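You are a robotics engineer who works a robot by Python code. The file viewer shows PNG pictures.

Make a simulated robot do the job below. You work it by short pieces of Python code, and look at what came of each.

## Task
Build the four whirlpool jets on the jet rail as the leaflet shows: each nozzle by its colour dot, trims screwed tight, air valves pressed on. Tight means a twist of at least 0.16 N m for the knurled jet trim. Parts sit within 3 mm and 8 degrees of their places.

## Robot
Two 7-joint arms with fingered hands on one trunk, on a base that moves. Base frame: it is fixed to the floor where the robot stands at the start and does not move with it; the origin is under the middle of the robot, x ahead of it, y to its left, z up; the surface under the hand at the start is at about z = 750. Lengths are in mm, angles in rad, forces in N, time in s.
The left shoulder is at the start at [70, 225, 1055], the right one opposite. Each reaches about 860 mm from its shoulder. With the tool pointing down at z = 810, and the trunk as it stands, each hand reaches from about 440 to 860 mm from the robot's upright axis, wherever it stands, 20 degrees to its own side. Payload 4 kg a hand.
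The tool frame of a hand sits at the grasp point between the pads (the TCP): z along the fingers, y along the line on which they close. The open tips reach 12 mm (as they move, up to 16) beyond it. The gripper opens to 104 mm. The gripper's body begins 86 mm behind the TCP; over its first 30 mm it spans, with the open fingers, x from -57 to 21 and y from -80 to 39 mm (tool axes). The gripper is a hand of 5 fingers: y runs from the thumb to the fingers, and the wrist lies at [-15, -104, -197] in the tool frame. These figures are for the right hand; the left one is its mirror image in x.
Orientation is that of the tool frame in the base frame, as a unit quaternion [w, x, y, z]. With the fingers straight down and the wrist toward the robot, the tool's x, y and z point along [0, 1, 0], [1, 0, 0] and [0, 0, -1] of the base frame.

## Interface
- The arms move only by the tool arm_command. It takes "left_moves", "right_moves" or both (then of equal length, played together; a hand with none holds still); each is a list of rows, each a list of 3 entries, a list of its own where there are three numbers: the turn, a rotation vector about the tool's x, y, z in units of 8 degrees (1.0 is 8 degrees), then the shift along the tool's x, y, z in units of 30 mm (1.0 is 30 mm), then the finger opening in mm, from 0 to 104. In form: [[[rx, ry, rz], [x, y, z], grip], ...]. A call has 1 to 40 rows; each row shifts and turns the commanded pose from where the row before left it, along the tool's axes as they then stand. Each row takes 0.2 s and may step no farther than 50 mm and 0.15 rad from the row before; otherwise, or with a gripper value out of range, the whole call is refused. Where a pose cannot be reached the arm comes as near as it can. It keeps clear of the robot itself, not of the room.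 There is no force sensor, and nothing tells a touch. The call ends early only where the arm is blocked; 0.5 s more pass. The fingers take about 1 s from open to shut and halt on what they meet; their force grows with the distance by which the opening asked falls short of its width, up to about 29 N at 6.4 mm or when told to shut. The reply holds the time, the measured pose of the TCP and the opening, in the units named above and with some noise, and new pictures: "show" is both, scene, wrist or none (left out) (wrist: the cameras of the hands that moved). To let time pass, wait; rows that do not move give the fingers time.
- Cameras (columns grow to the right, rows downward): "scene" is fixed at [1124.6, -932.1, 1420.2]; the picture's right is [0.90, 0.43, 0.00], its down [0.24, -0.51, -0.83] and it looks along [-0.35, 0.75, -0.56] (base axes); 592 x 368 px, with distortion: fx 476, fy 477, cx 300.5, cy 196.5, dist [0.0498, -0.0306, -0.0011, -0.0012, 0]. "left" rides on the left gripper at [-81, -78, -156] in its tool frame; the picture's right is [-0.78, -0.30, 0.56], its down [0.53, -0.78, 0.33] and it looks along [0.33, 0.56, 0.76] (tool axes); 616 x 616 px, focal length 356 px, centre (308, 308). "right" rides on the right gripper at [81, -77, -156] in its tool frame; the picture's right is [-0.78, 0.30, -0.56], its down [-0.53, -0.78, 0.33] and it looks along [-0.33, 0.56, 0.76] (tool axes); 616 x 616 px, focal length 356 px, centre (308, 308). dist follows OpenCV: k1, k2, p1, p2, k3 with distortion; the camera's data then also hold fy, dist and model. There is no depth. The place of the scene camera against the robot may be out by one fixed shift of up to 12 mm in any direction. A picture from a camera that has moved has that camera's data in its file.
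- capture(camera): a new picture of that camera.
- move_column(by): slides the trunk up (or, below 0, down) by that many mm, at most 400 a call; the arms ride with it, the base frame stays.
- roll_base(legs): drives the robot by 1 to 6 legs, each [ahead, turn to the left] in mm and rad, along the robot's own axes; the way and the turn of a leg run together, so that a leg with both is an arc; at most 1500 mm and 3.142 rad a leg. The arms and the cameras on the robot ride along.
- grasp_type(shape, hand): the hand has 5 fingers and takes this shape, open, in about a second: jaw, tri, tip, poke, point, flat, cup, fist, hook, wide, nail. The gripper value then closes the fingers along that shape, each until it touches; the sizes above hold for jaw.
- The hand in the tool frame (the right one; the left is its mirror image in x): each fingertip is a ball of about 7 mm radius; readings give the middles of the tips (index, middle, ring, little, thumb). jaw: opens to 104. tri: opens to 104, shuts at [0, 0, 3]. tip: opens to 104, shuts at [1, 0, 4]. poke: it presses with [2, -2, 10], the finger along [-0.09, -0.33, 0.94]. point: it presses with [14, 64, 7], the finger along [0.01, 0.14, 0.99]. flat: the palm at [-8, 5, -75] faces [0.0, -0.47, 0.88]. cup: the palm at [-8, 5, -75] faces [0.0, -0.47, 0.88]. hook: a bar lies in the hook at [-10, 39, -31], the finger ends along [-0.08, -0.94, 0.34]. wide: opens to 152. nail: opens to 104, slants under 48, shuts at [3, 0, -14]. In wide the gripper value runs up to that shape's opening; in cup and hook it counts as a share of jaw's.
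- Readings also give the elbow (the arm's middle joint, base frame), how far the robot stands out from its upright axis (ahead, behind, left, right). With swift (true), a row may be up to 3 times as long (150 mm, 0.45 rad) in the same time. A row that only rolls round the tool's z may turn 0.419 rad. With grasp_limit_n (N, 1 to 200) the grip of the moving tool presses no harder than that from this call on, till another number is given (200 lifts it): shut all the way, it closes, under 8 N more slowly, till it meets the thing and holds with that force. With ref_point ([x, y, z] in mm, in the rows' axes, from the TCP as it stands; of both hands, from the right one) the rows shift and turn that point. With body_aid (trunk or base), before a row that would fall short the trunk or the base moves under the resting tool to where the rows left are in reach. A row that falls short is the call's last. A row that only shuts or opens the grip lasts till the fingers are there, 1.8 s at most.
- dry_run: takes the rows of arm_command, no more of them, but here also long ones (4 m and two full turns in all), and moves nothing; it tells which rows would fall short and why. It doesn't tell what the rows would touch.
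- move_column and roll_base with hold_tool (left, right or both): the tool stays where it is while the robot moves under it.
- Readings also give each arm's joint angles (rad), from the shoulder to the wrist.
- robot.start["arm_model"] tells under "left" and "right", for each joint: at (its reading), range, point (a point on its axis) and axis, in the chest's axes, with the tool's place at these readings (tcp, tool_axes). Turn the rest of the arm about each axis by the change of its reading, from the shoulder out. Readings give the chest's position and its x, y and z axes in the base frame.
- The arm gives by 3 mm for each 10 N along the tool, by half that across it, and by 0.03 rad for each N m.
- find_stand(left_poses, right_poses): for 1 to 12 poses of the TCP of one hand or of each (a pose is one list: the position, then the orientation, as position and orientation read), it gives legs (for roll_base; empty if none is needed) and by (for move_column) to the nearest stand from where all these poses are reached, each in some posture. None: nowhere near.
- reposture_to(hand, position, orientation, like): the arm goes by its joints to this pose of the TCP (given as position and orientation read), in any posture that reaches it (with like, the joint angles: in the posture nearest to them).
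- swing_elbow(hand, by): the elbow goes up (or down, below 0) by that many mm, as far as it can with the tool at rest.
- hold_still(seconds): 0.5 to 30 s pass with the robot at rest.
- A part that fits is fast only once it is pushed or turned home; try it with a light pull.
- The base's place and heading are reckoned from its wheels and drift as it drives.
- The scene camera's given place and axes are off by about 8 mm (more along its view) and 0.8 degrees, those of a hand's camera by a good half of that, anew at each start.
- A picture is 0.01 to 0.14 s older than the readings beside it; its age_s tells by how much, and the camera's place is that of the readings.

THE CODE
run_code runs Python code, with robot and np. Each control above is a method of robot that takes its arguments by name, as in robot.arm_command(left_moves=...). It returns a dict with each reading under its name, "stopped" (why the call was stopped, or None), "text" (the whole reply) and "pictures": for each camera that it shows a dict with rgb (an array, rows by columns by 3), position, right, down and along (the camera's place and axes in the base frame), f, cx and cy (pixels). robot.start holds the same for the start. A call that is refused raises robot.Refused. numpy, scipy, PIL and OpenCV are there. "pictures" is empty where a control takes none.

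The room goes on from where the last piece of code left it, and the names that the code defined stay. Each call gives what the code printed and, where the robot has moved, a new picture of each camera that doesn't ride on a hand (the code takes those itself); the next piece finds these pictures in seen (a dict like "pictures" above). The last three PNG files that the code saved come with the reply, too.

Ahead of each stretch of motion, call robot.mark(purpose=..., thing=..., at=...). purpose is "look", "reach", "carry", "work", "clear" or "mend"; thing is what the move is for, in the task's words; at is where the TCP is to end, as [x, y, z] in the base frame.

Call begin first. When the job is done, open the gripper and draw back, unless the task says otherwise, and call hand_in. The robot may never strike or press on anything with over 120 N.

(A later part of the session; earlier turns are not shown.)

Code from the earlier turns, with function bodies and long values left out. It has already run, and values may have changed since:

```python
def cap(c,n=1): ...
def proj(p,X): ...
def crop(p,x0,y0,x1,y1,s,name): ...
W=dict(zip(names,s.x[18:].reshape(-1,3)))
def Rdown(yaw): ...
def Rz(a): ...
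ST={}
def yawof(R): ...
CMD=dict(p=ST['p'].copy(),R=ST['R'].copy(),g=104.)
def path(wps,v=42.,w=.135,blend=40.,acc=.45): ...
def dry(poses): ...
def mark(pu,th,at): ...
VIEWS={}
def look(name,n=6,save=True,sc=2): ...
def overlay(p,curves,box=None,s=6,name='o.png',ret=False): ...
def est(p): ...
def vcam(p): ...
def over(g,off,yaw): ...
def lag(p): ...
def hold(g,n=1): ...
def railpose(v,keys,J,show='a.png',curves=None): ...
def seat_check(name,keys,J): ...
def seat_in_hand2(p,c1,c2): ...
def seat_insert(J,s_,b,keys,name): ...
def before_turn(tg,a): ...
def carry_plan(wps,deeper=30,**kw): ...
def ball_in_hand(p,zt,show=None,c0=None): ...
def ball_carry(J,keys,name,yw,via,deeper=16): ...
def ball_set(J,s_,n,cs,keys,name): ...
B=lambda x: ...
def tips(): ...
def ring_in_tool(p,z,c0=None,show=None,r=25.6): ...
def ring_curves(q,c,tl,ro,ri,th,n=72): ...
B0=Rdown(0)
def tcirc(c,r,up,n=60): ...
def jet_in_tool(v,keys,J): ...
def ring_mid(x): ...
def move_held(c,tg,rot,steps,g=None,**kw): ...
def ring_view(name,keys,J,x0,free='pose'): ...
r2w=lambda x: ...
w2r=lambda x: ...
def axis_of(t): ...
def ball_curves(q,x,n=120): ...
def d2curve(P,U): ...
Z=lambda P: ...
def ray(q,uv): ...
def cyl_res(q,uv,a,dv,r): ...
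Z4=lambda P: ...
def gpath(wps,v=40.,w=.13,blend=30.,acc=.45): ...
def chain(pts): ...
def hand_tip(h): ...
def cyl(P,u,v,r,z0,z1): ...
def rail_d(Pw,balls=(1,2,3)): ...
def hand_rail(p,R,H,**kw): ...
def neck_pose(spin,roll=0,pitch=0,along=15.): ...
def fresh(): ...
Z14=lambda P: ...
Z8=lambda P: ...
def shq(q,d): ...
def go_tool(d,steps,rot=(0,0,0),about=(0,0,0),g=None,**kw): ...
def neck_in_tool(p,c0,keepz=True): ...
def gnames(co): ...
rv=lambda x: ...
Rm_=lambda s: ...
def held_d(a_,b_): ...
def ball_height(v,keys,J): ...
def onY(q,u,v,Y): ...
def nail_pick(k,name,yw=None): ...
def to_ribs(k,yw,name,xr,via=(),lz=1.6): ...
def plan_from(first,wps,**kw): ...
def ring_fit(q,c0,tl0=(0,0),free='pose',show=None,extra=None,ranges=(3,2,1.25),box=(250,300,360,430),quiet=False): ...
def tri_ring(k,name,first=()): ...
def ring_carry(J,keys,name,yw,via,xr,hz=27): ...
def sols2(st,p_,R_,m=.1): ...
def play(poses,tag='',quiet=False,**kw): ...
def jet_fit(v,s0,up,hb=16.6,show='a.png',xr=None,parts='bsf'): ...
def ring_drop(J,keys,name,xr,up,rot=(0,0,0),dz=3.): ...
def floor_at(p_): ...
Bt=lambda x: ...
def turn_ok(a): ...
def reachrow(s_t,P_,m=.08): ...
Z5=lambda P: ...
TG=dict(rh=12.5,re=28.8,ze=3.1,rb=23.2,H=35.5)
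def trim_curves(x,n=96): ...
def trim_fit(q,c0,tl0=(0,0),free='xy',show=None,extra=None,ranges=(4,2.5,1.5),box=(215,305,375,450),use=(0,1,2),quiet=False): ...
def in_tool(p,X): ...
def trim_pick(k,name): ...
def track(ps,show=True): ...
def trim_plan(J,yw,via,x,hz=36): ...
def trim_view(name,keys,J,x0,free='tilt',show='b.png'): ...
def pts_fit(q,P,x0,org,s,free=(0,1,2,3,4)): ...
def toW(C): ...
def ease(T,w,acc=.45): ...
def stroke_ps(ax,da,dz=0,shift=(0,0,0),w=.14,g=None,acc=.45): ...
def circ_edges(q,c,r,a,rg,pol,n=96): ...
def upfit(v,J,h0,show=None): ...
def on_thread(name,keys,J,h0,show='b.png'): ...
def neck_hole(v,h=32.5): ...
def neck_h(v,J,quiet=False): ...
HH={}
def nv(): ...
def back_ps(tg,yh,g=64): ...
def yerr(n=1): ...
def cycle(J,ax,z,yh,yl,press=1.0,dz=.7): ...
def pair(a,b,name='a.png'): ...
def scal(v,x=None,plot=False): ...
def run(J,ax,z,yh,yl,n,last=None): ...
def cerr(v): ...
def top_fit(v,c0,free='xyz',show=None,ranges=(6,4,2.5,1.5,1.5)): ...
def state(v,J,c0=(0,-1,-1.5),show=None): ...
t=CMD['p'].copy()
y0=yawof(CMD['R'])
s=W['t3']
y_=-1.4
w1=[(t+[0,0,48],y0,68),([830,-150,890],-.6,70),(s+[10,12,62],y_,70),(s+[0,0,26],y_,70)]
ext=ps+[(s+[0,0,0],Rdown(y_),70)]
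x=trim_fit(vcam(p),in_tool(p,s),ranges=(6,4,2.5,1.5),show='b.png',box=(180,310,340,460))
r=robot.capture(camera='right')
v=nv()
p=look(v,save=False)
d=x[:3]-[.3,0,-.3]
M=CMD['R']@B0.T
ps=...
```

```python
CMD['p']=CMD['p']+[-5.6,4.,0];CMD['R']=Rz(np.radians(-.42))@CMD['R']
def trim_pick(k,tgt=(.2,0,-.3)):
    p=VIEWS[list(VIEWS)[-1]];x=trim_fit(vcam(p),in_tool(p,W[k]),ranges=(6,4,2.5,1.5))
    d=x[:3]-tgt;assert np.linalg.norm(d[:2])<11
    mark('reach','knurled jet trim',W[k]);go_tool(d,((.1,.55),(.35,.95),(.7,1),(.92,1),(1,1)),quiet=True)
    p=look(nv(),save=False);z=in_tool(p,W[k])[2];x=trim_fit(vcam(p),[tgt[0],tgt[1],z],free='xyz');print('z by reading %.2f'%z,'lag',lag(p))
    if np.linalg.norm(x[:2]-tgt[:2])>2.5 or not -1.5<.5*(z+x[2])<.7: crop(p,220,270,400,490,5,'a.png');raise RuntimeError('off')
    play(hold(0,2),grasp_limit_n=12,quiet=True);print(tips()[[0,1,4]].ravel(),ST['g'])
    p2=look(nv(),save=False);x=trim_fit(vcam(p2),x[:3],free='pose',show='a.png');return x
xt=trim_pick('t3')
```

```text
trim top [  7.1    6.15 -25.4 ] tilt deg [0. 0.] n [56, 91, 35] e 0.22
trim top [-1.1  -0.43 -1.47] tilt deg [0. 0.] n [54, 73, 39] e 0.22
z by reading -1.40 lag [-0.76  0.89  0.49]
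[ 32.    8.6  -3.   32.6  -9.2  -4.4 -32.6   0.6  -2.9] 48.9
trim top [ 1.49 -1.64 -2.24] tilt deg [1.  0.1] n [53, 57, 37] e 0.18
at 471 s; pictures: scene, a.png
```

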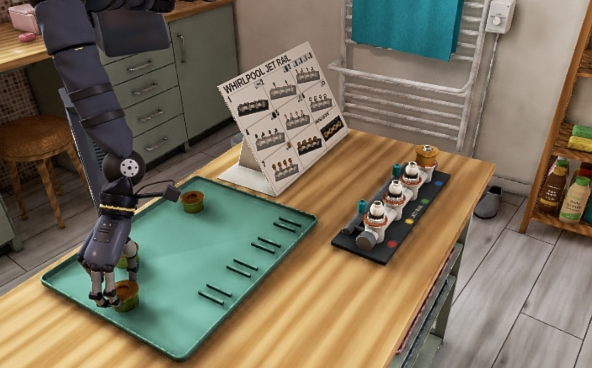

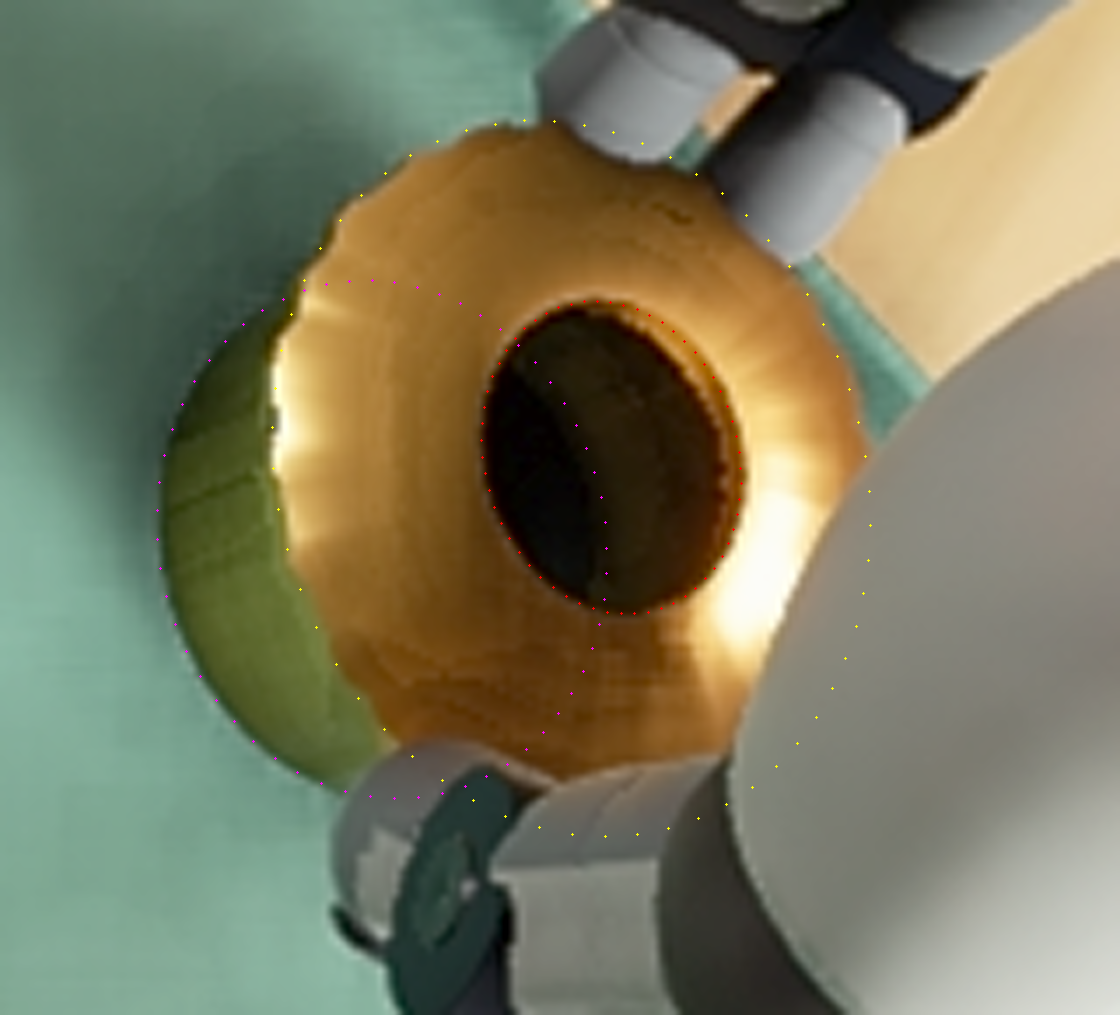

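```python
mark('carry','knurled jet trim',W['J3']+[0,0,62])
play([(CMD['p']+[0,0,z],CMD['R'],0) for z in(4,12)])
p2=look(nv(),save=False);xt=trim_fit(vcam(p2),xt[:3],free='pose',show='a.png');print(tips()[[0,1,4]].ravel())
for yw in (1.15,1.22):
    t=CMD['p'].copy();y0=yawof(CMD['R']);bot=xt[:3]-TG['H']*axis_of(xt[3:5]);tg=over(W['J3'],bot,yw)
    via=[([800,-190,905],0.,0)];d=(np.array(via[-1][0])-tg)[:2];d/=np.linalg.norm(d)
    ps=carry_plan([(t+[8,10,55],y0,0)]+via+[(tg+np.r_[8*d,56],yw,0),(tg+[0,0,42],yw,0),(tg+[0,0,27],yw,0)],deeper=37,blend=30,v=38,w=.135,acc=.35)
    if ps: print(len(ps));track(ps)
```

```text
t=471.7 p [ 550.2 -501.8  802.3] err [ 0.1 -0.3  0.6] [ 0.   0.  -0.1] yaw -81 g 48.9 elbow [ 394. -338. 1278.] q [ 1.22  2.36 -2.54  1.58  0.7  -0.55  2.4 ] clr 209 cz 1214 
trim top [ 1.53 -1.7  -2.09] tilt deg [0.5 0.5] n [19, 54, 31] e 0.23
[ 32.    8.6  -3.   32.6  -9.2  -4.4 -32.6   0.6  -2.9]
right hand would fall short: row 23, 24, 25 (row 23: joint 1 at its end (1 is at the shoulder); short by 11.0 mm and 0.0 rad; another posture of the arm reaches the last pose; with body_aid the robot looks for a place from which the rows are in reach)
right fingertips at the last pose, as now bent (base frame): [[952.0, 85.0, 844.0], [969.0, 79.0, 844.0], [968.0, 38.0, 913.0], [978.0, 32.0, 918.0], [933.0, 22.0, 845.0]]
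right hand would fall short: row 23, 24, 25, 26 (row 23: joint 1 at its end (1 is at the shoulder); short by 8.0 mm and 0.017 rad; another posture of the arm reaches the last pose; with body_aid the robot looks for a place from which the rows are in reach)
right fingertips at the last pose, as now bent (base frame): [[950.0, 85.0, 844.0], [967.0, 80.0, 844.0], [969.0, 38.0, 913.0], [980.0, 33.0, 918.0], [936.0, 21.0, 845.0]]
at 472 s; pictures: scene, a.png
```

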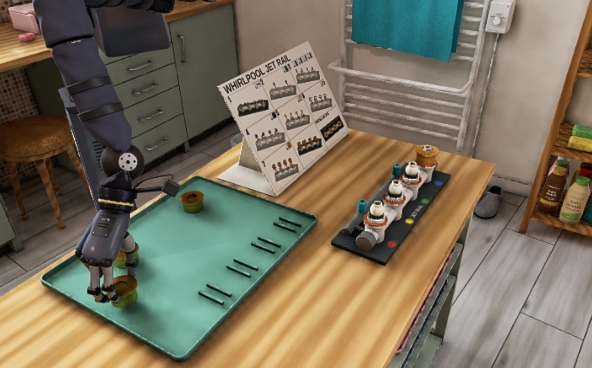

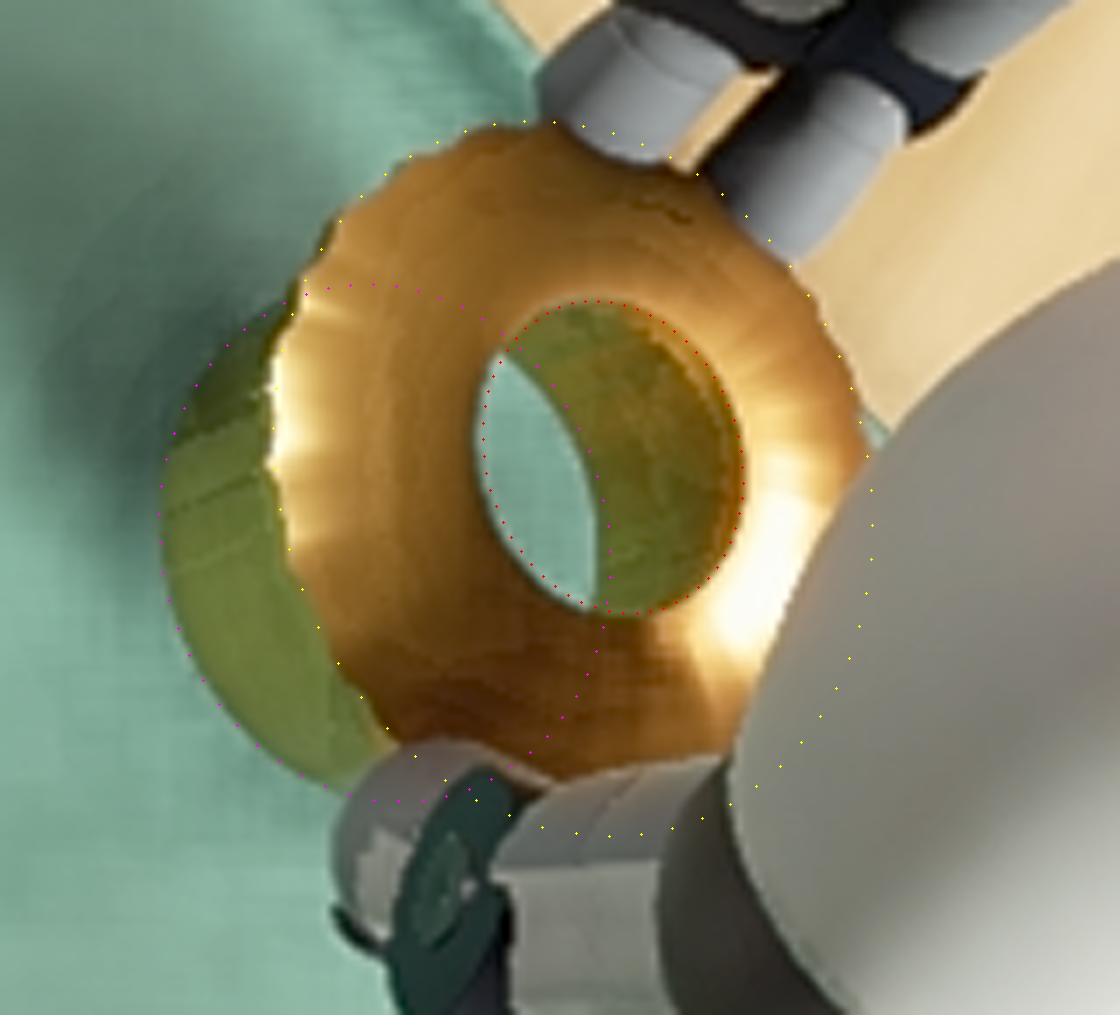

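```python
def tplan(J,yw,via,x,hz=27,first=(8,10,55),w=.135):
    t=CMD['p'].copy();y0=yawof(CMD['R']);bot=x[:3]-TG['H']*axis_of(x[3:5]);tg=over(W[J],bot,yw);d=(np.array(via[-1][0])-tg)[:2];d/=np.linalg.norm(d)
    ps=path([(t+first,y0,0)]+via+[(tg+np.r_[8*d,56],yw,0),(tg+[0,0,42],yw,0),(tg+[0,0,hz],yw,0)],blend=30,v=38,w=w,acc=.35)
    p,R,g=ps[-1];ext=ps+[(p-[0,0,(hz+10)/2],R,g),(p-[0,0,hz+10],R,g)];return ps,ext,dry(ext).split('\n')[0][:150]
for yw in (1.15,1.0,.85):
    for via in ([([830,-150,905],-.6,0)],[([860,-120,905],-.25,0)],[([760,-350,900],-.9,0),([900,-80,910],0,0)]):
        ps,ext,txt=tplan('J3',yw,via,xt);print(yw,via[-1],len(ps),txt)
```

```text
1.15 ([830, -150, 905], -0.6, 0) 29 every row is in reach
1.15 ([860, -120, 905], -0.25, 0) 27 every row is in reach
1.15 ([900, -80, 910], 0, 0) 27 every row is in reach
1.0 ([830, -150, 905], -0.6, 0) 27 every row is in reach
1.0 ([860, -120, 905], -0.25, 0) 26 every row is in reach
1.0 ([900, -80, 910], 0, 0) 26 every row is in reach
0.85 ([830, -150, 905], -0.6, 0) 26 every row is in reach
0.85 ([860, -120, 905], -0.25, 0) 25 every row is in reach
0.85 ([900, -80, 910], 0, 0) 25 every row is in reach
at 472 s; pictures: scene
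```

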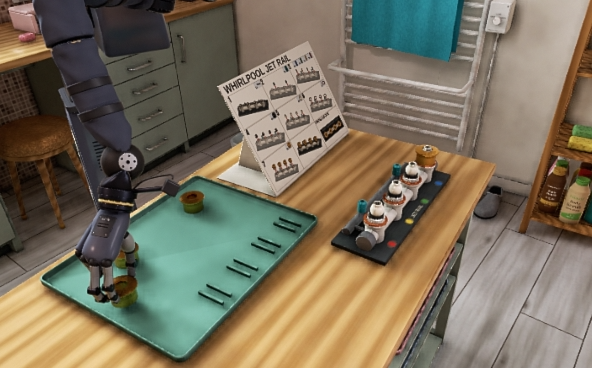

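```python
ps,ext,txt=tplan('J3',1.15,[([860,-120,905],-.35,0)],xt);print(txt);track(ext)
pe,Re,_=ext[-1]
for yl in(-65,-72):
    e2=ext+[(pe,Rdown(a),0) for a in np.linspace(1.15,np.radians(yl),8)[1:]];print(yl,len(e2),dry(e2).split('\n')[0][:200])
assert txt.startswith('every')
```

```text
every row is in reach
-0.6/210/0.07 -0.5/210/0.15 -0.6/210/0.18 -0.6/210/0.19 -0.6/210/0.21 -0.7/210/0.24 -0.7/201/0.27 -0.7/190/0.31 -0.7/183/0.35 -0.7/179/0.39 -0.8/180/0.43 -0.8/184/0.48 -0.8/192/0.53 -0.8/198/0.59 -0.8/193/0.65 -0.7/191/0.67 -0.6/190/0.69 -0.5/189/0.70 -0.5/186/0.73 -0.4/182/0.76 -0.4/178/0.80 -0.5/171/0.85 -0.5/165/0.89 -0.6/156/0.78 -0.7/146/0.71 -0.9/133/0.70 -0.9/121/0.72 -0.9/117/0.70 -0.9/111/0.67 -0.9/104/0.63 [ 0.83  1.25 -1.09  0.67  2.24 -0.89 -1.14]
-65 37 every row is in reach
-72 37 every row is in reach
at 472 s; pictures: scene
```

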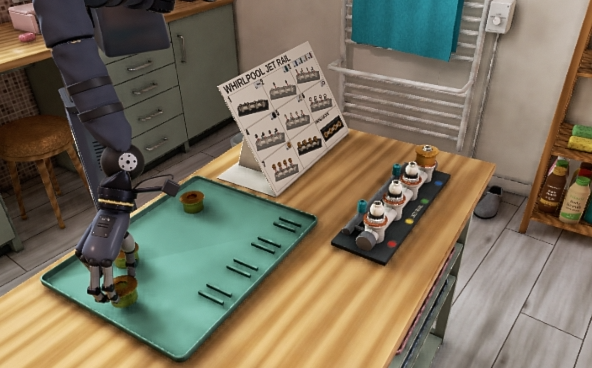

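```python
mark('carry','knurled jet trim',ps[-1][0]);play(ps)
s_,up,xt=trim_view(nv(),'V2','J3',xt,free='pose')
```

```text
t=477.7 p [947.4  52.  883.8] err [ 0.7  0.2 -1.6] [-0.1 -0.3 -0. ] yaw 66 g 48.3 elbow [ 631. -135. 1162.] q [ 0.91  1.33 -1.15  0.78  2.21 -0.9  -1.06] clr 119 cz 1214 
trim top [ 0.74 -1.38 -1.81] tilt deg [ 2.9 -0.5] n [27, 52, 33] e 0.28
v184  V2(-0.6,0.6 r4.35 e0.09)
pnp shift [ 0.53 -0.55 -0.01] res px [0. 0.]
J3 in tool [  2.2    0.85 -63.33] up [-0.   -0.01  1.  ]
mouth over rim 26.07 off axis [-1.14 -0.28] lean [ 2.6 -0.5] lag [ 0.75 -1.06 -1.25] [ 32.    8.6  -3.   31.6  -9.   -4.  -32.5   2.1  -3.4]
at 478 s; pictures: scene, b.png
```

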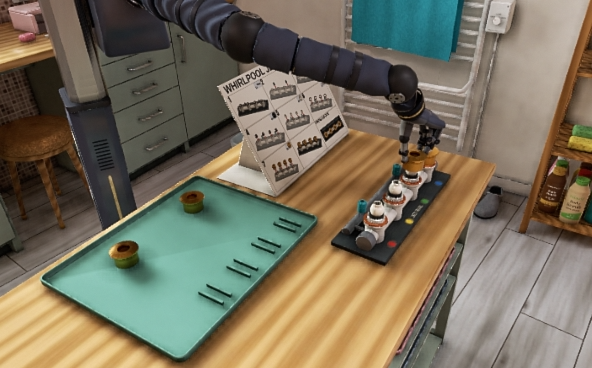

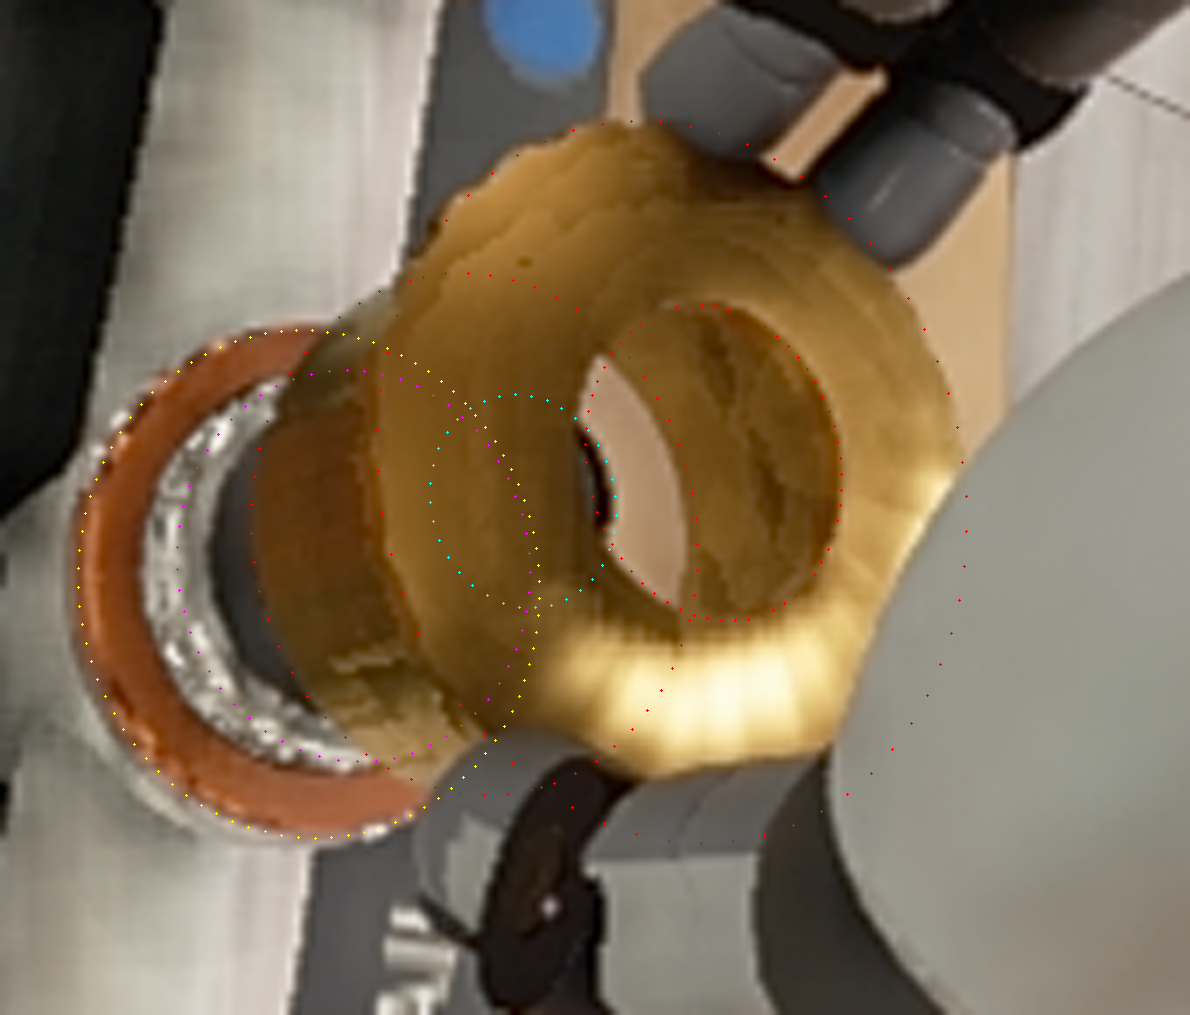

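```python
b=xt[:3]-TG['H']*axis_of(xt[3:5])
mark('carry','knurled jet trim',CMD['p']-[0,0,23])
move_held(b,s_+3.2*up,np.radians([-2.2,.4,0]),((.15,.7),(.45,1),(.75,1),(.93,1),(1,1)))
s_,up,xt=trim_view(nv(),'V2','J3',xt,free='tilt')
```

```text
t=478.9 p [946.3  52.8 861. ] err [ 0.7 -1.1 -1.5] [-0.3  0.1  0.1] yaw 66 g 48.0 elbow [ 629. -134. 1153.] q [ 0.86  1.32 -1.15  0.79  2.21 -0.83 -1.08] clr 114 cz 1214 
trim top [ 0.06 -1.67 -1.81] tilt deg [ 3.1 -1.2] n [33, 52, 37] e 0.37
v185  V2(0.2,1.2 r4.37 e0.08)
pnp shift [-0.19 -1.09 -0.06] res px [-0.  0.]
J3 in tool [  1.96  -0.16 -40.98] up [-0.01 -0.04  1.  ]
mouth over rim 3.72 off axis [-1.12  0.55] lean [ 0.8 -0.5] lag [ 0.75 -0.99 -0.7 ] [ 32.    8.6  -3.   32.3  -9.2  -4.5 -32.7  -0.2  -3.3]
at 479 s; pictures: scene, b.png
```

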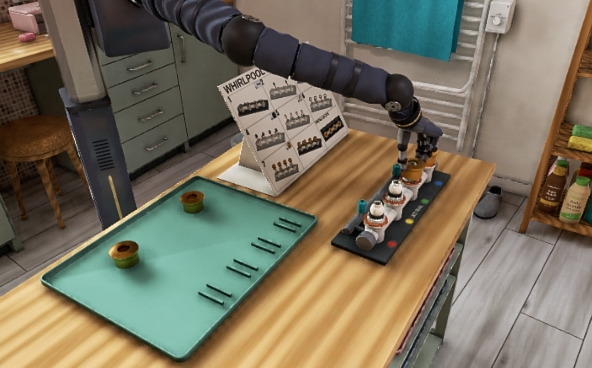

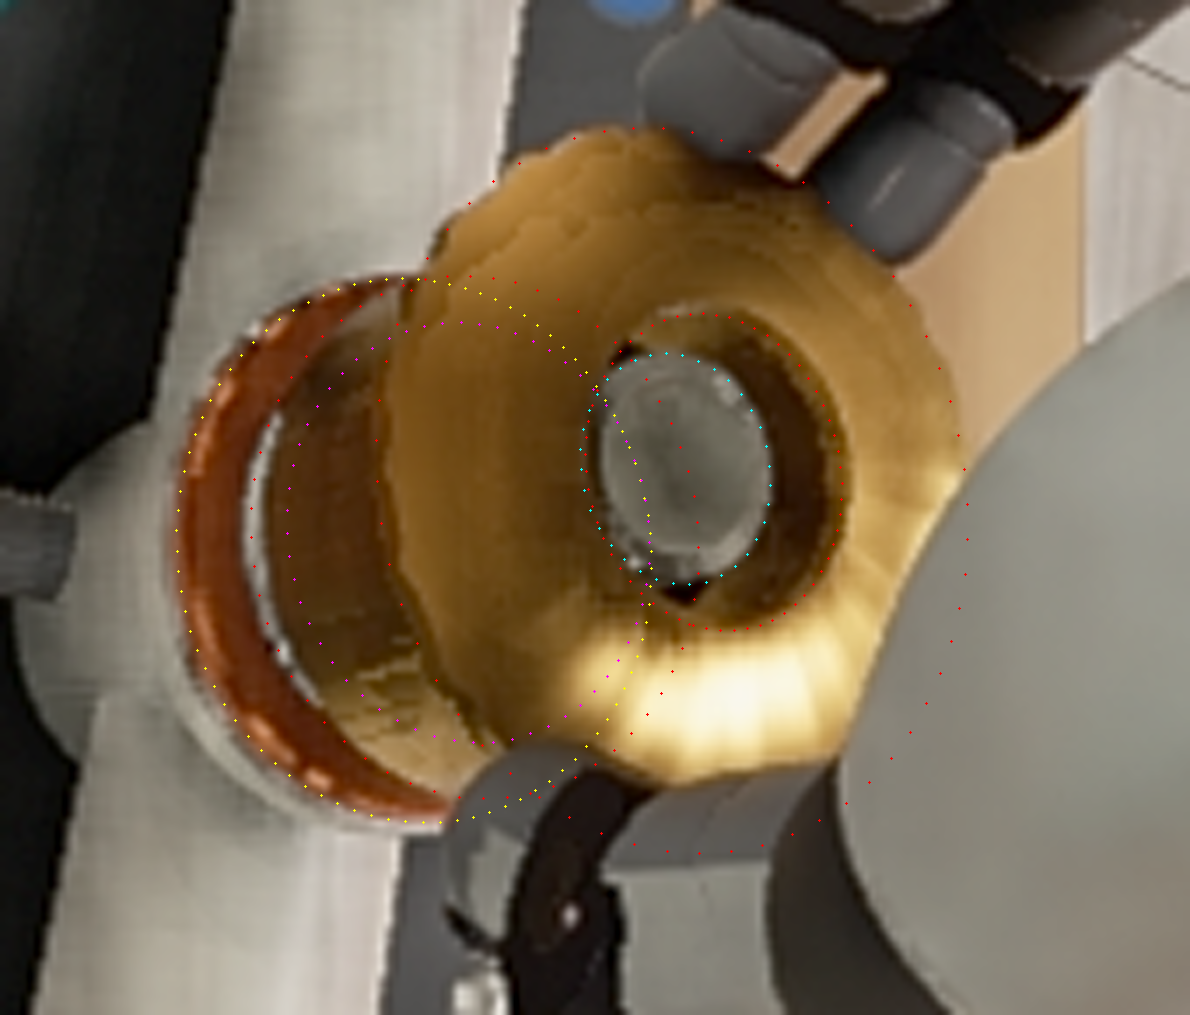

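```python
v=list(VIEWS)[-1];q=vcam(VIEWS[v])
def mouth(x):
    a=axis_of(x[3:5]);d=x[:3]-TG['H']*a-s_;h=d@up;print('    mouth %.2f'%h,(d-h*up)[:2].round(2),'lean',np.degrees(np.cross(up,a))[:2].round(1))
for c0,tl in (([.7,-2.2,-1.8],(.02,0)),([.7,-2.2,-1.8],(0,0)),([1.2,-2.2,-1.8],(.02,.01))):
    for fr in('tilt','pose'):
        x=trim_fit(q,c0,tl,free=fr,ranges=(2,1.5,1.25));mouth(x)
x=trim_fit(q,[.7,-2.2,-1.8],(.02,0),free='tilt',ranges=(2,1.5,1.25),show='b.png',box=(215,305,375,450))
```

```text
trim top [ 0.83 -2.16 -1.8 ] tilt deg [ 2.3 -0.1] n [32, 54, 37] e 0.31
    mouth 3.74 [-1.03 -0.4 ] lean [0.  0.6]
trim top [ 1.35 -2.34 -3.05] tilt deg [1.5 0.2] n [33, 49, 35] e 0.28
    mouth 2.51 [-0.72 -1.13] lean [-0.8  0.9]
trim top [ 0.85 -2.13 -1.8 ] tilt deg [ 2.2 -0. ] n [32, 51, 35] e 0.30
    mouth 3.74 [-1.04 -0.45] lean [-0.1  0.6]
trim top [ 1.37 -2.36 -3.09] tilt deg [1.6 0.2] n [33, 50, 35] e 0.27
    mouth 2.46 [-0.7  -1.12] lean [-0.7  0.9]
trim top [ 0.84 -2.14 -1.8 ] tilt deg [ 2.3 -0.1] n [32, 50, 37] e 0.32
    mouth 3.74 [-1.02 -0.39] lean [-0.   0.5]
trim top [ 1.22 -2.3  -2.73] tilt deg [1.8 0.1] n [33, 50, 34] e 0.33
    mouth 2.82 [-0.79 -0.94] lean [-0.6  0.8]
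trim top [ 0.83 -2.16 -1.8 ] tilt deg [ 2.3 -0.1] n [32, 54, 37] e 0.31
at 479 s; pictures: b.png
```

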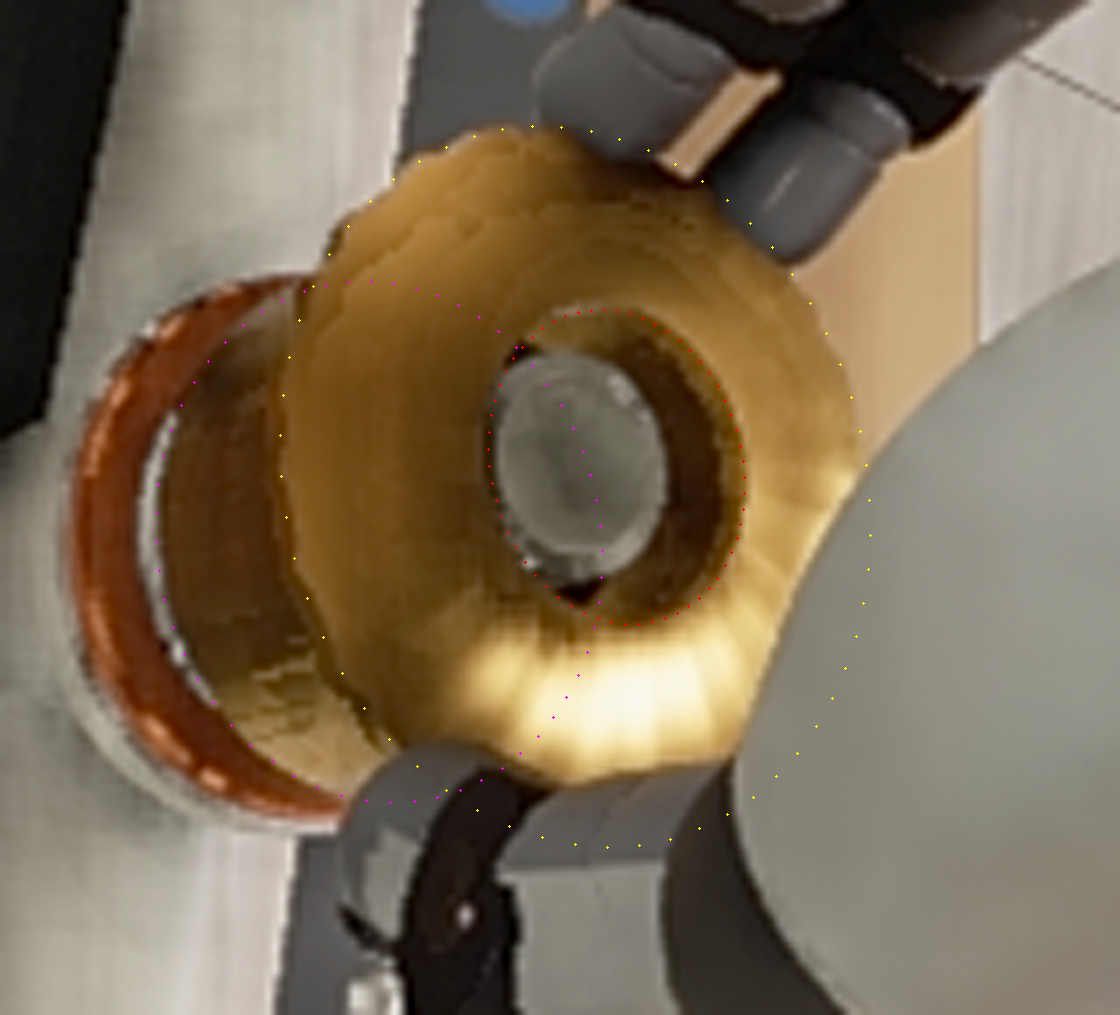

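```python
x=trim_fit(q,[1.1,-2.25,-2.4],np.radians([1.9,0]),free='tilt',ranges=(2,1.5,1.25));mouth(x)
b=x[:3]-TG['H']*axis_of(x[3:5])
move_held(b,s_+[-.1,-.1,0]+1.0*up,np.radians([.1,-.5,0]),((.3,.8),(.8,1),(1,1)))
def tview(J,keys,x0):
    global s_,up,q
    v=nv();p=look(v,save=False);q=vcam(p);s_,up=jet_in_tool(v,keys,J);print('lag',lag(p),tips()[[0,1,4]].ravel())
    x2=trim_fit(q,x0[:3],x0[3:5],free='pose',ranges=(2.5,2,1.5,1.25));mouth(x2)
    x=trim_fit(q,x0[:3],x0[3:5],free='tilt',ranges=(2.5,2,1.5,1.25),show='b.png');mouth(x);return x
xt=tview('J3','V2',x)
```

```text
trim top [ 1.11 -2.27 -2.4 ] tilt deg [2.  0.1] n [33, 49, 34] e 0.32
    mouth 3.15 [-0.88 -0.76] lean [-0.4  0.8]
 t=479.7 p [945.5  55.2 861.1] err [0.2 0.7 0.7] [ 0.  0. -0.] yaw 66 g 48.0 elbow [ 630. -133. 1155.] q [ 0.84  1.32 -1.15  0.79  2.23 -0.82 -1.09] clr 115 cz 1214 
v186  V2(-0.3,1.5 r4.36 e0.07)
pnp shift [ 0.29 -1.38 -0.06] res px [-0.  0.]
J3 in tool [  0.73  -0.54 -39.87] up [ 0.   -0.04  1.  ]
lag [ 0.73 -0.58  0.3 ] [ 32.    8.6  -3.   32.3  -9.2  -4.5 -32.7  -0.2  -3.3]
trim top [ 1.13 -2.22 -2.44] tilt deg [1.8 0. ] n [30, 49, 35] e 0.30
    mouth 1.97 [ 0.37 -0.48] lean [-0.3 -0. ]
trim top [ 1.13 -2.19 -2.4 ] tilt deg [1.8 0. ] n [30, 48, 35] e 0.28
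    mouth 2.00 [ 0.38 -0.46] lean [-0.3 -0. ]
at 480 s; pictures: scene, b.png
```

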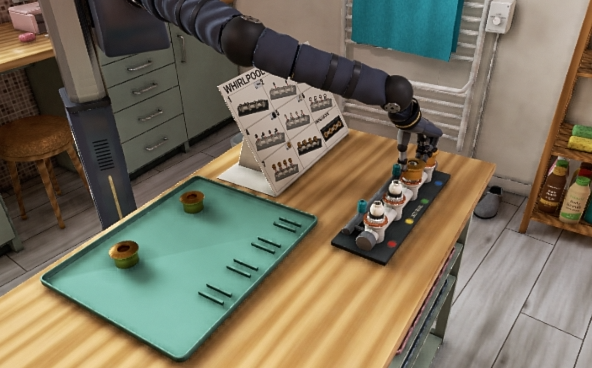

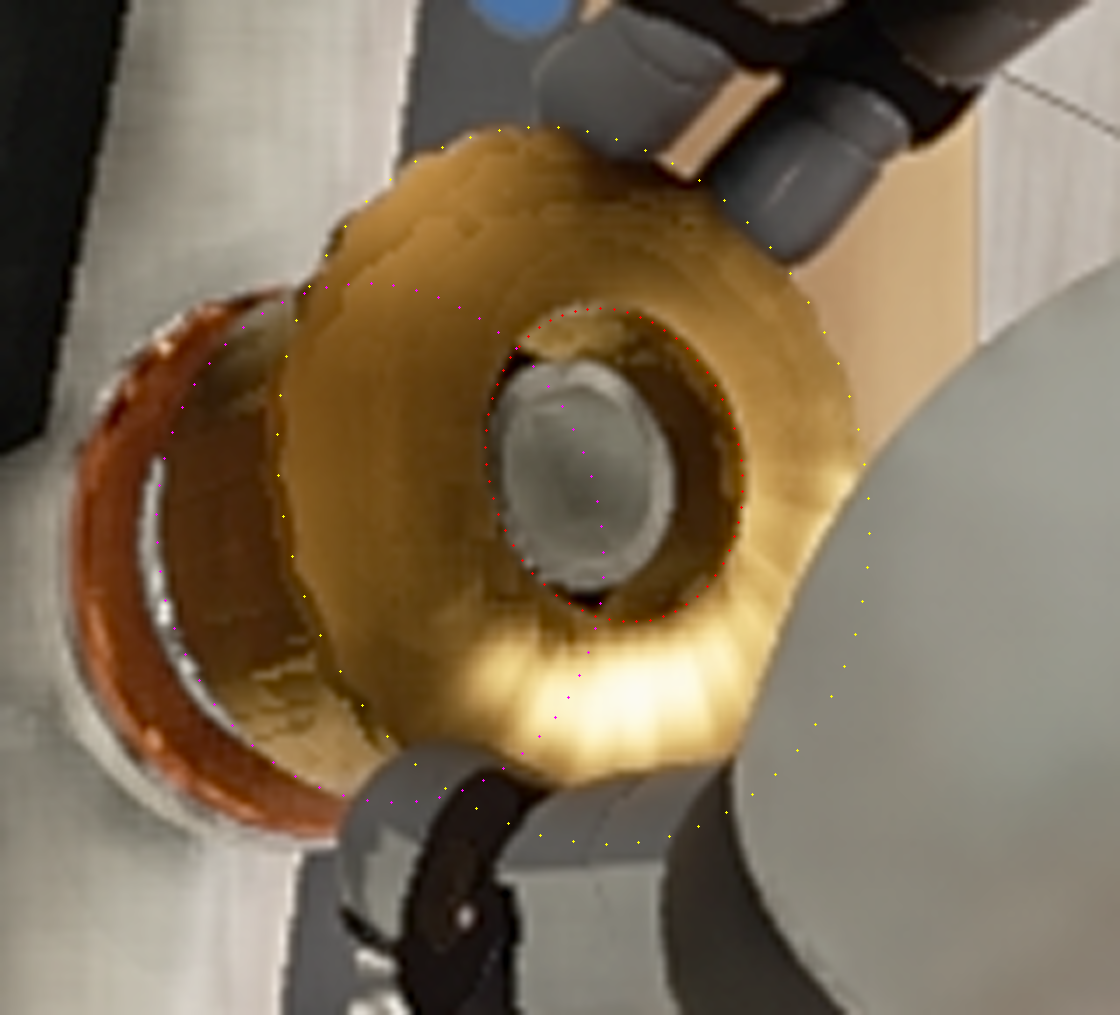

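```python
b=xt[:3]-TG['H']*axis_of(xt[3:5])
move_held(b,s_+[.1,-.1,0]-2.6*up,np.radians([0,0,0]),((.2,1),(.5,1),(.8,1),(1,1)))
xt=tview('J3','V2',xt)
```

```text
t=480.8 p [943.4  55.4 858.4] err [-1.4  1.   2.6] [ 0.1 -0.1 -0. ] yaw 66 g 47.8 elbow [ 630. -136. 1154.] q [ 0.84  1.31 -1.14  0.79  2.24 -0.82 -1.1 ] clr 114 cz 1214 
v187  V2(-0.6,1.1 r4.35 e0.07)
pnp shift [ 0.51 -1.06 -0.04] res px [0. 0.]
J3 in tool [  0.95  -1.78 -37.87] up [ 0.   -0.04  1.  ]
lag [-0.31 -0.59  2.82] [ 31.2   9.1  -4.2  31.9  -9.1  -4.3 -32.8  -1.5  -2.4]
trim top [ 0.25 -2.19 -2.45] tilt deg [2.5 1. ] n [45, 48, 31] e 0.21
    mouth -0.09 [-1.3   1.15] lean [0.3 0.8]
trim top [ 0.24 -2.17 -2.4 ] tilt deg [2.4 1. ] n [45, 47, 28] e 0.19
    mouth -0.04 [-1.32  1.12] lean [0.2 0.8]
at 481 s; pictures: scene, b.png
```

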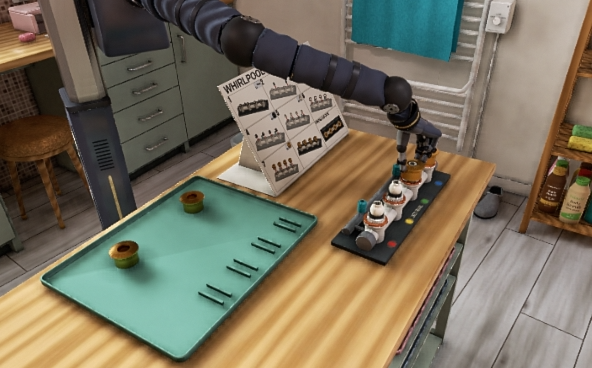

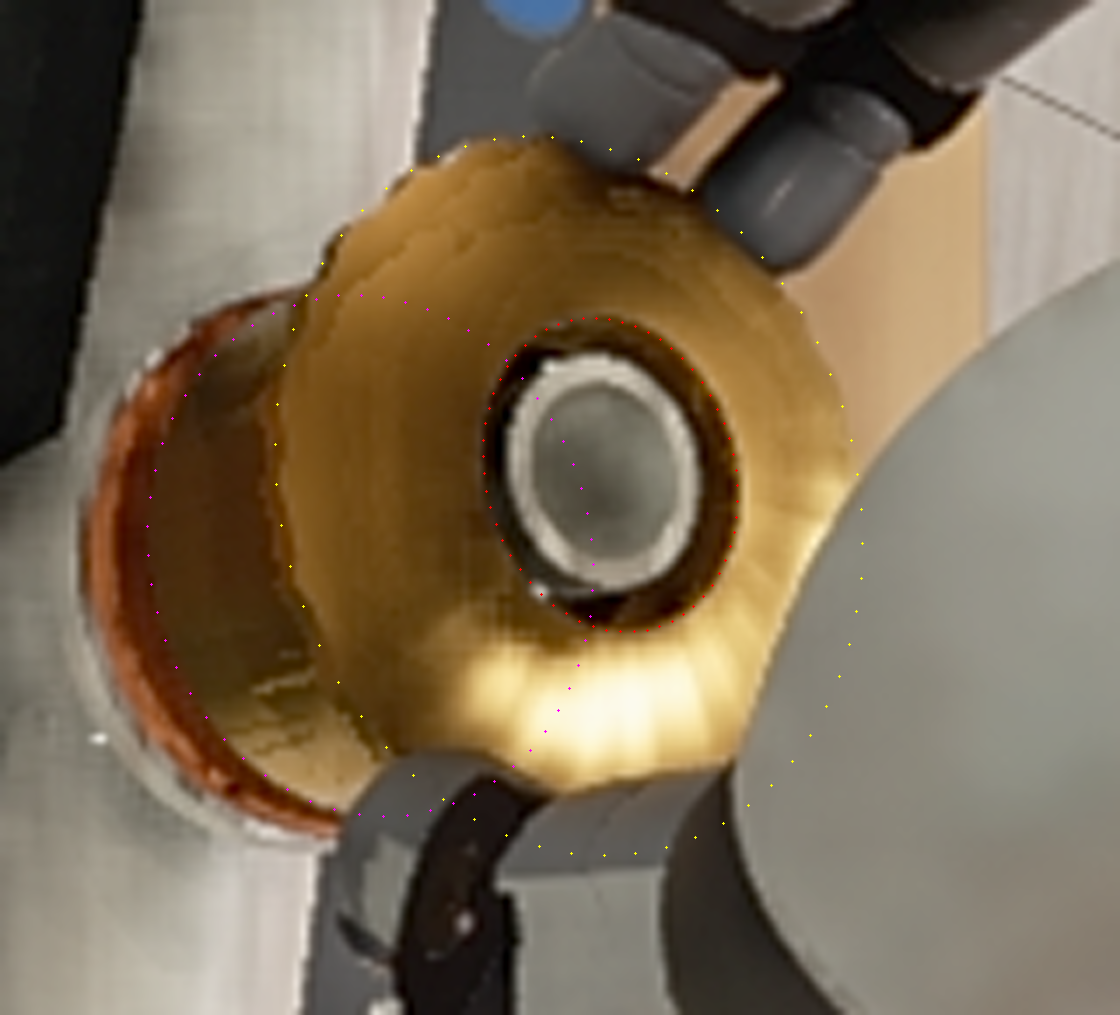

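```python
v=list(VIEWS)[-1];HH['J3']=33
tl=[-up[1],up[0]]
for h0 in(32,34,36):
    x=trim_fit(q,s_+h0*up,tl,free='xyz',use=(0,1),ranges=(4,2.5,1.5,1.5),quiet=True)
    o=q['position'];r=x[:3]-o;k=np.linalg.lstsq(np.c_[r,-up],s_-o,rcond=None)[0];miss=o+k[0]*r-s_-k[1]*up
    print(x[:3].round(2),'by size %.2f'%((x[:3]-s_)@up),'by axis %.2f'%k[1],miss.round(2))
neck_h(v,'J3')
g=dict(q);g['rgb']=np.clip(255*(q['rgb']/255.)**.7,0,255).astype(np.uint8);overlay(g,trim_curves(np.r_[s_+k[1]*up,tl],60),box=[215,305,375,450],s=7,name='b.png')
sc=cap('scene',12);u=proj(sc,W['J3']+[0,0,20])[0];x0,y0=int(u[0])-45,int(u[1])-45;Z=np.array([0,0,1.])
overlay(sc,[tcirc(W['J3']+[0,0,33-3.1],28.8,Z,40),tcirc(W['J4']+[0,0,27-3.1],28.8,Z,40),tcirc(W['J3']-[0,0,9],25.25,Z,40),tcirc(W['J2']-[0,0,9],25.25,Z,40)],box=[x0,y0,x0+90,y0+90],s=12,name='s.png')
```

```text
[ 0.52 -2.45 -2.98] by size 34.89 by axis 33.73 [0.04 0.04 0.  ]
[ 0.49 -2.42 -2.91] by size 34.95 by axis 33.73 [0.04 0.04 0.  ]
[ 0.48 -2.42 -2.9 ] by size 34.97 by axis 33.73 [0.04 0.04 0.  ]
v187 yaw 66 trim top over neck top 1.08 miss [-0.26 -0.24] r [9.36 7.29] by size 35.03
at 481 s; pictures: b.png, s.png
```

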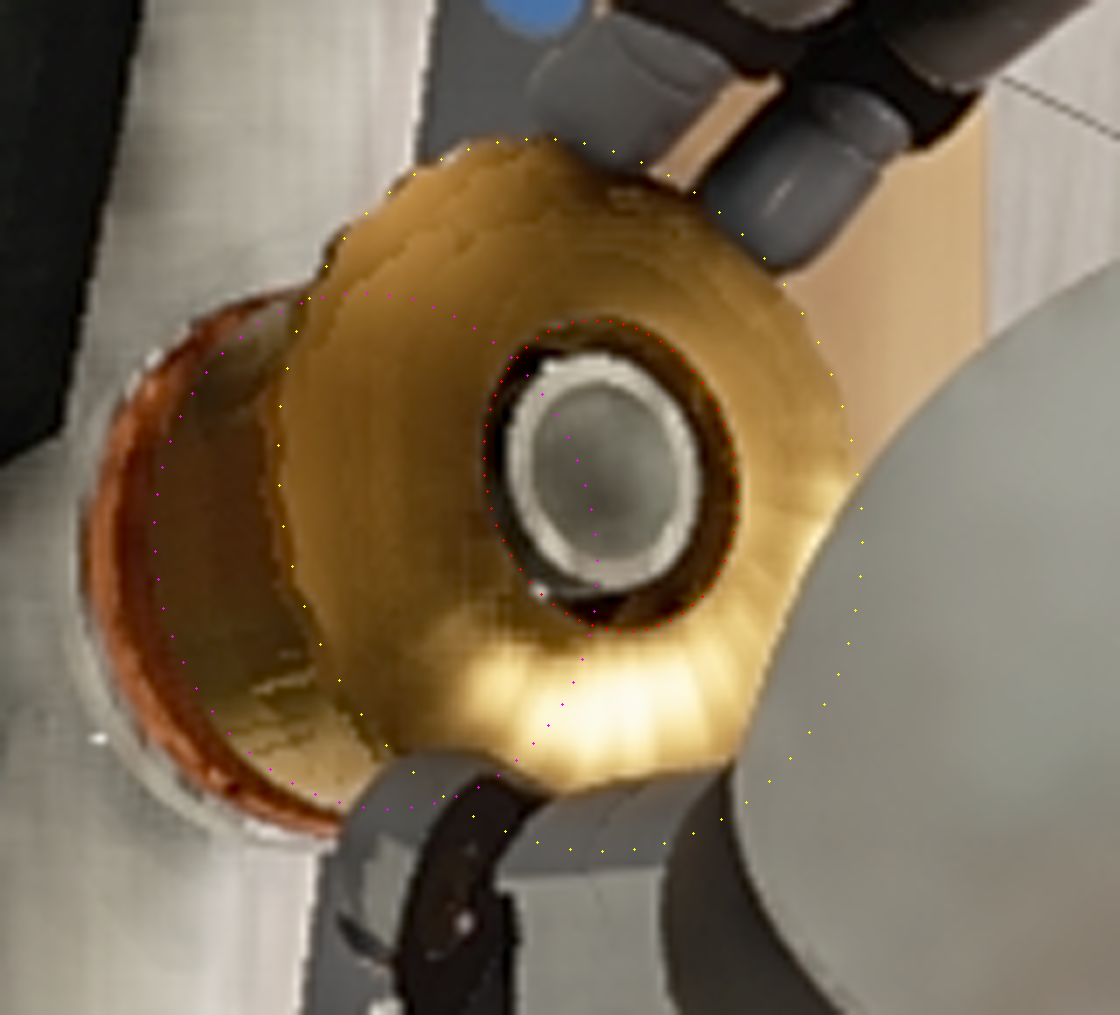

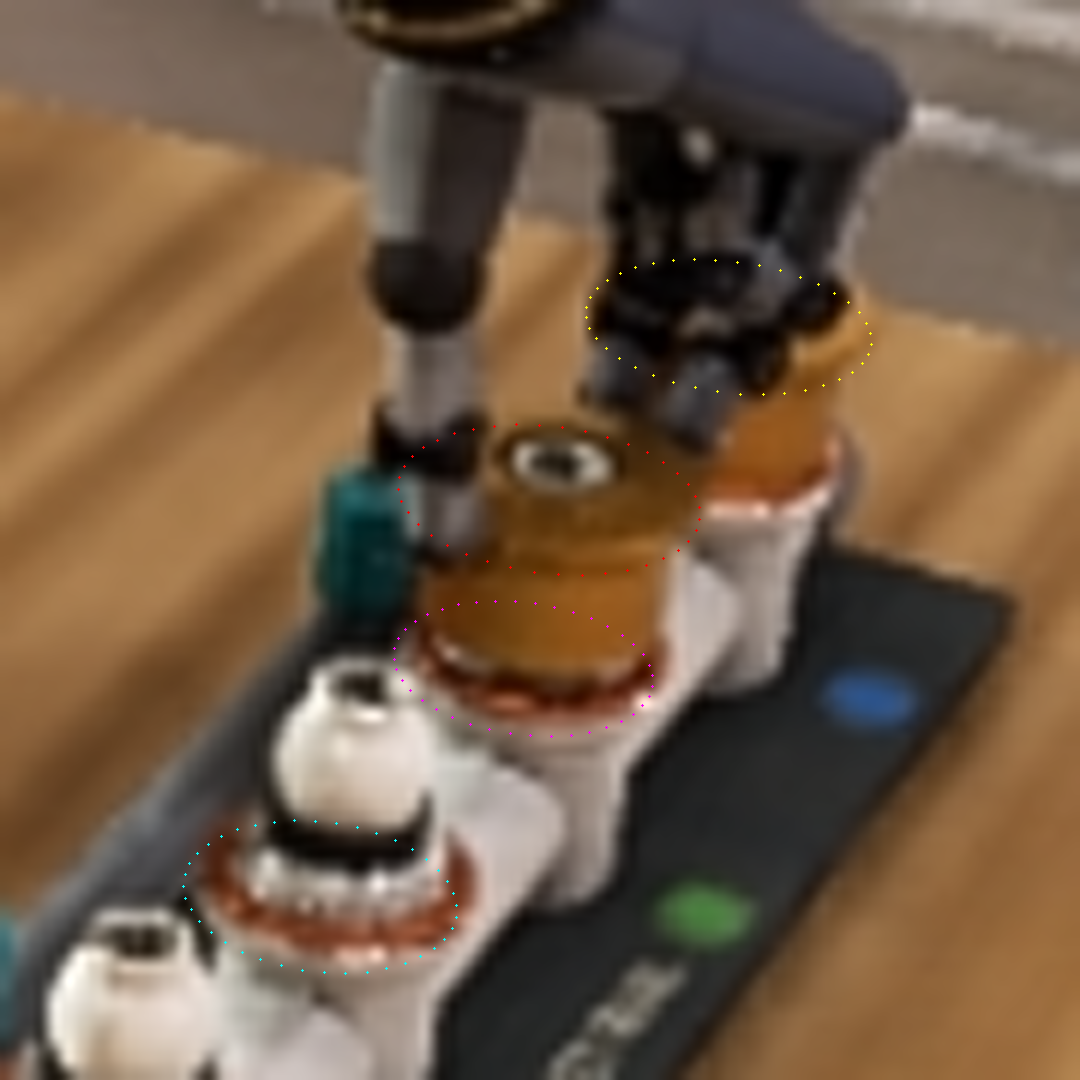

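```python
p=VIEWS[v];t_,R_=est(p);M=R_@B0.T;AX=t_+M@(s_+33*up);print(AX,W['J3'],CMD['p'])
AX3=AX[:2]-[.3,-.6]
ps=stroke_ps(AX3,np.radians(-134),-.75,(0,0,1.2),w=.145,acc=.5);txt=dry(ps);print(txt[:200]);assert txt.startswith('every')
mark('work','knurled jet trim',ps[-1][0]);play(ps)
b=nv();pb=look(b,save=False);hb=neck_h(b,'J3');state(v,'J3',(0,-2,-3));state(b,'J3',(0,-2,-3),show='b.png')
t_,R_=est(pb);x=top_fit(b,(0,-2,-3));print(t_+R_@B0.T@x[:3],AX3)
```

```text
[947.93  53.51 853.84] [948.46  52.38 820.81] [944.83  54.43 855.79]
every row is in reach
right fingertips at the last pose, as now bent (base frame): [[970.0, 31.0, 852.0], [954.0, 23.0, 853.0], [927.0, 53.0, 923.0], [916.0, 49.0, 928.0], [937.0, 86.0, 853.0]]
 t=484.7 p [948.9  55.4 857.3] err [-0.9 -0.5  1.1] [-0.1  0.   0.1] yaw -68 g 48.5 elbow [ 643.   -3. 1133.] q [ 1.17  0.92 -1.35  0.58  0.9  -1.52  1.87] clr 97 cz 1215 
v188 yaw -68 trim top over neck top 0.75 miss [0.03 0.03] r [9.36 7.23] by size 32.71
v187 top [ 1.1 -3.  -4.2] height 33.7 phase in hand 1.4 (0.20) in room 7.3 yaw 65.9 err -0.02 lag [-0.3 -0.6  2.8]
v188 top [ 1.6 -3.8 -4.6] height 32.8 phase in hand 1.8 (0.26) in room 8.8 yaw -68.0 err 0.08 lag [-0.5 -0.7  1.8]
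[946.27  52.21 853.58] [947.63  54.11]
at 485 s; pictures: scene, b.png
```

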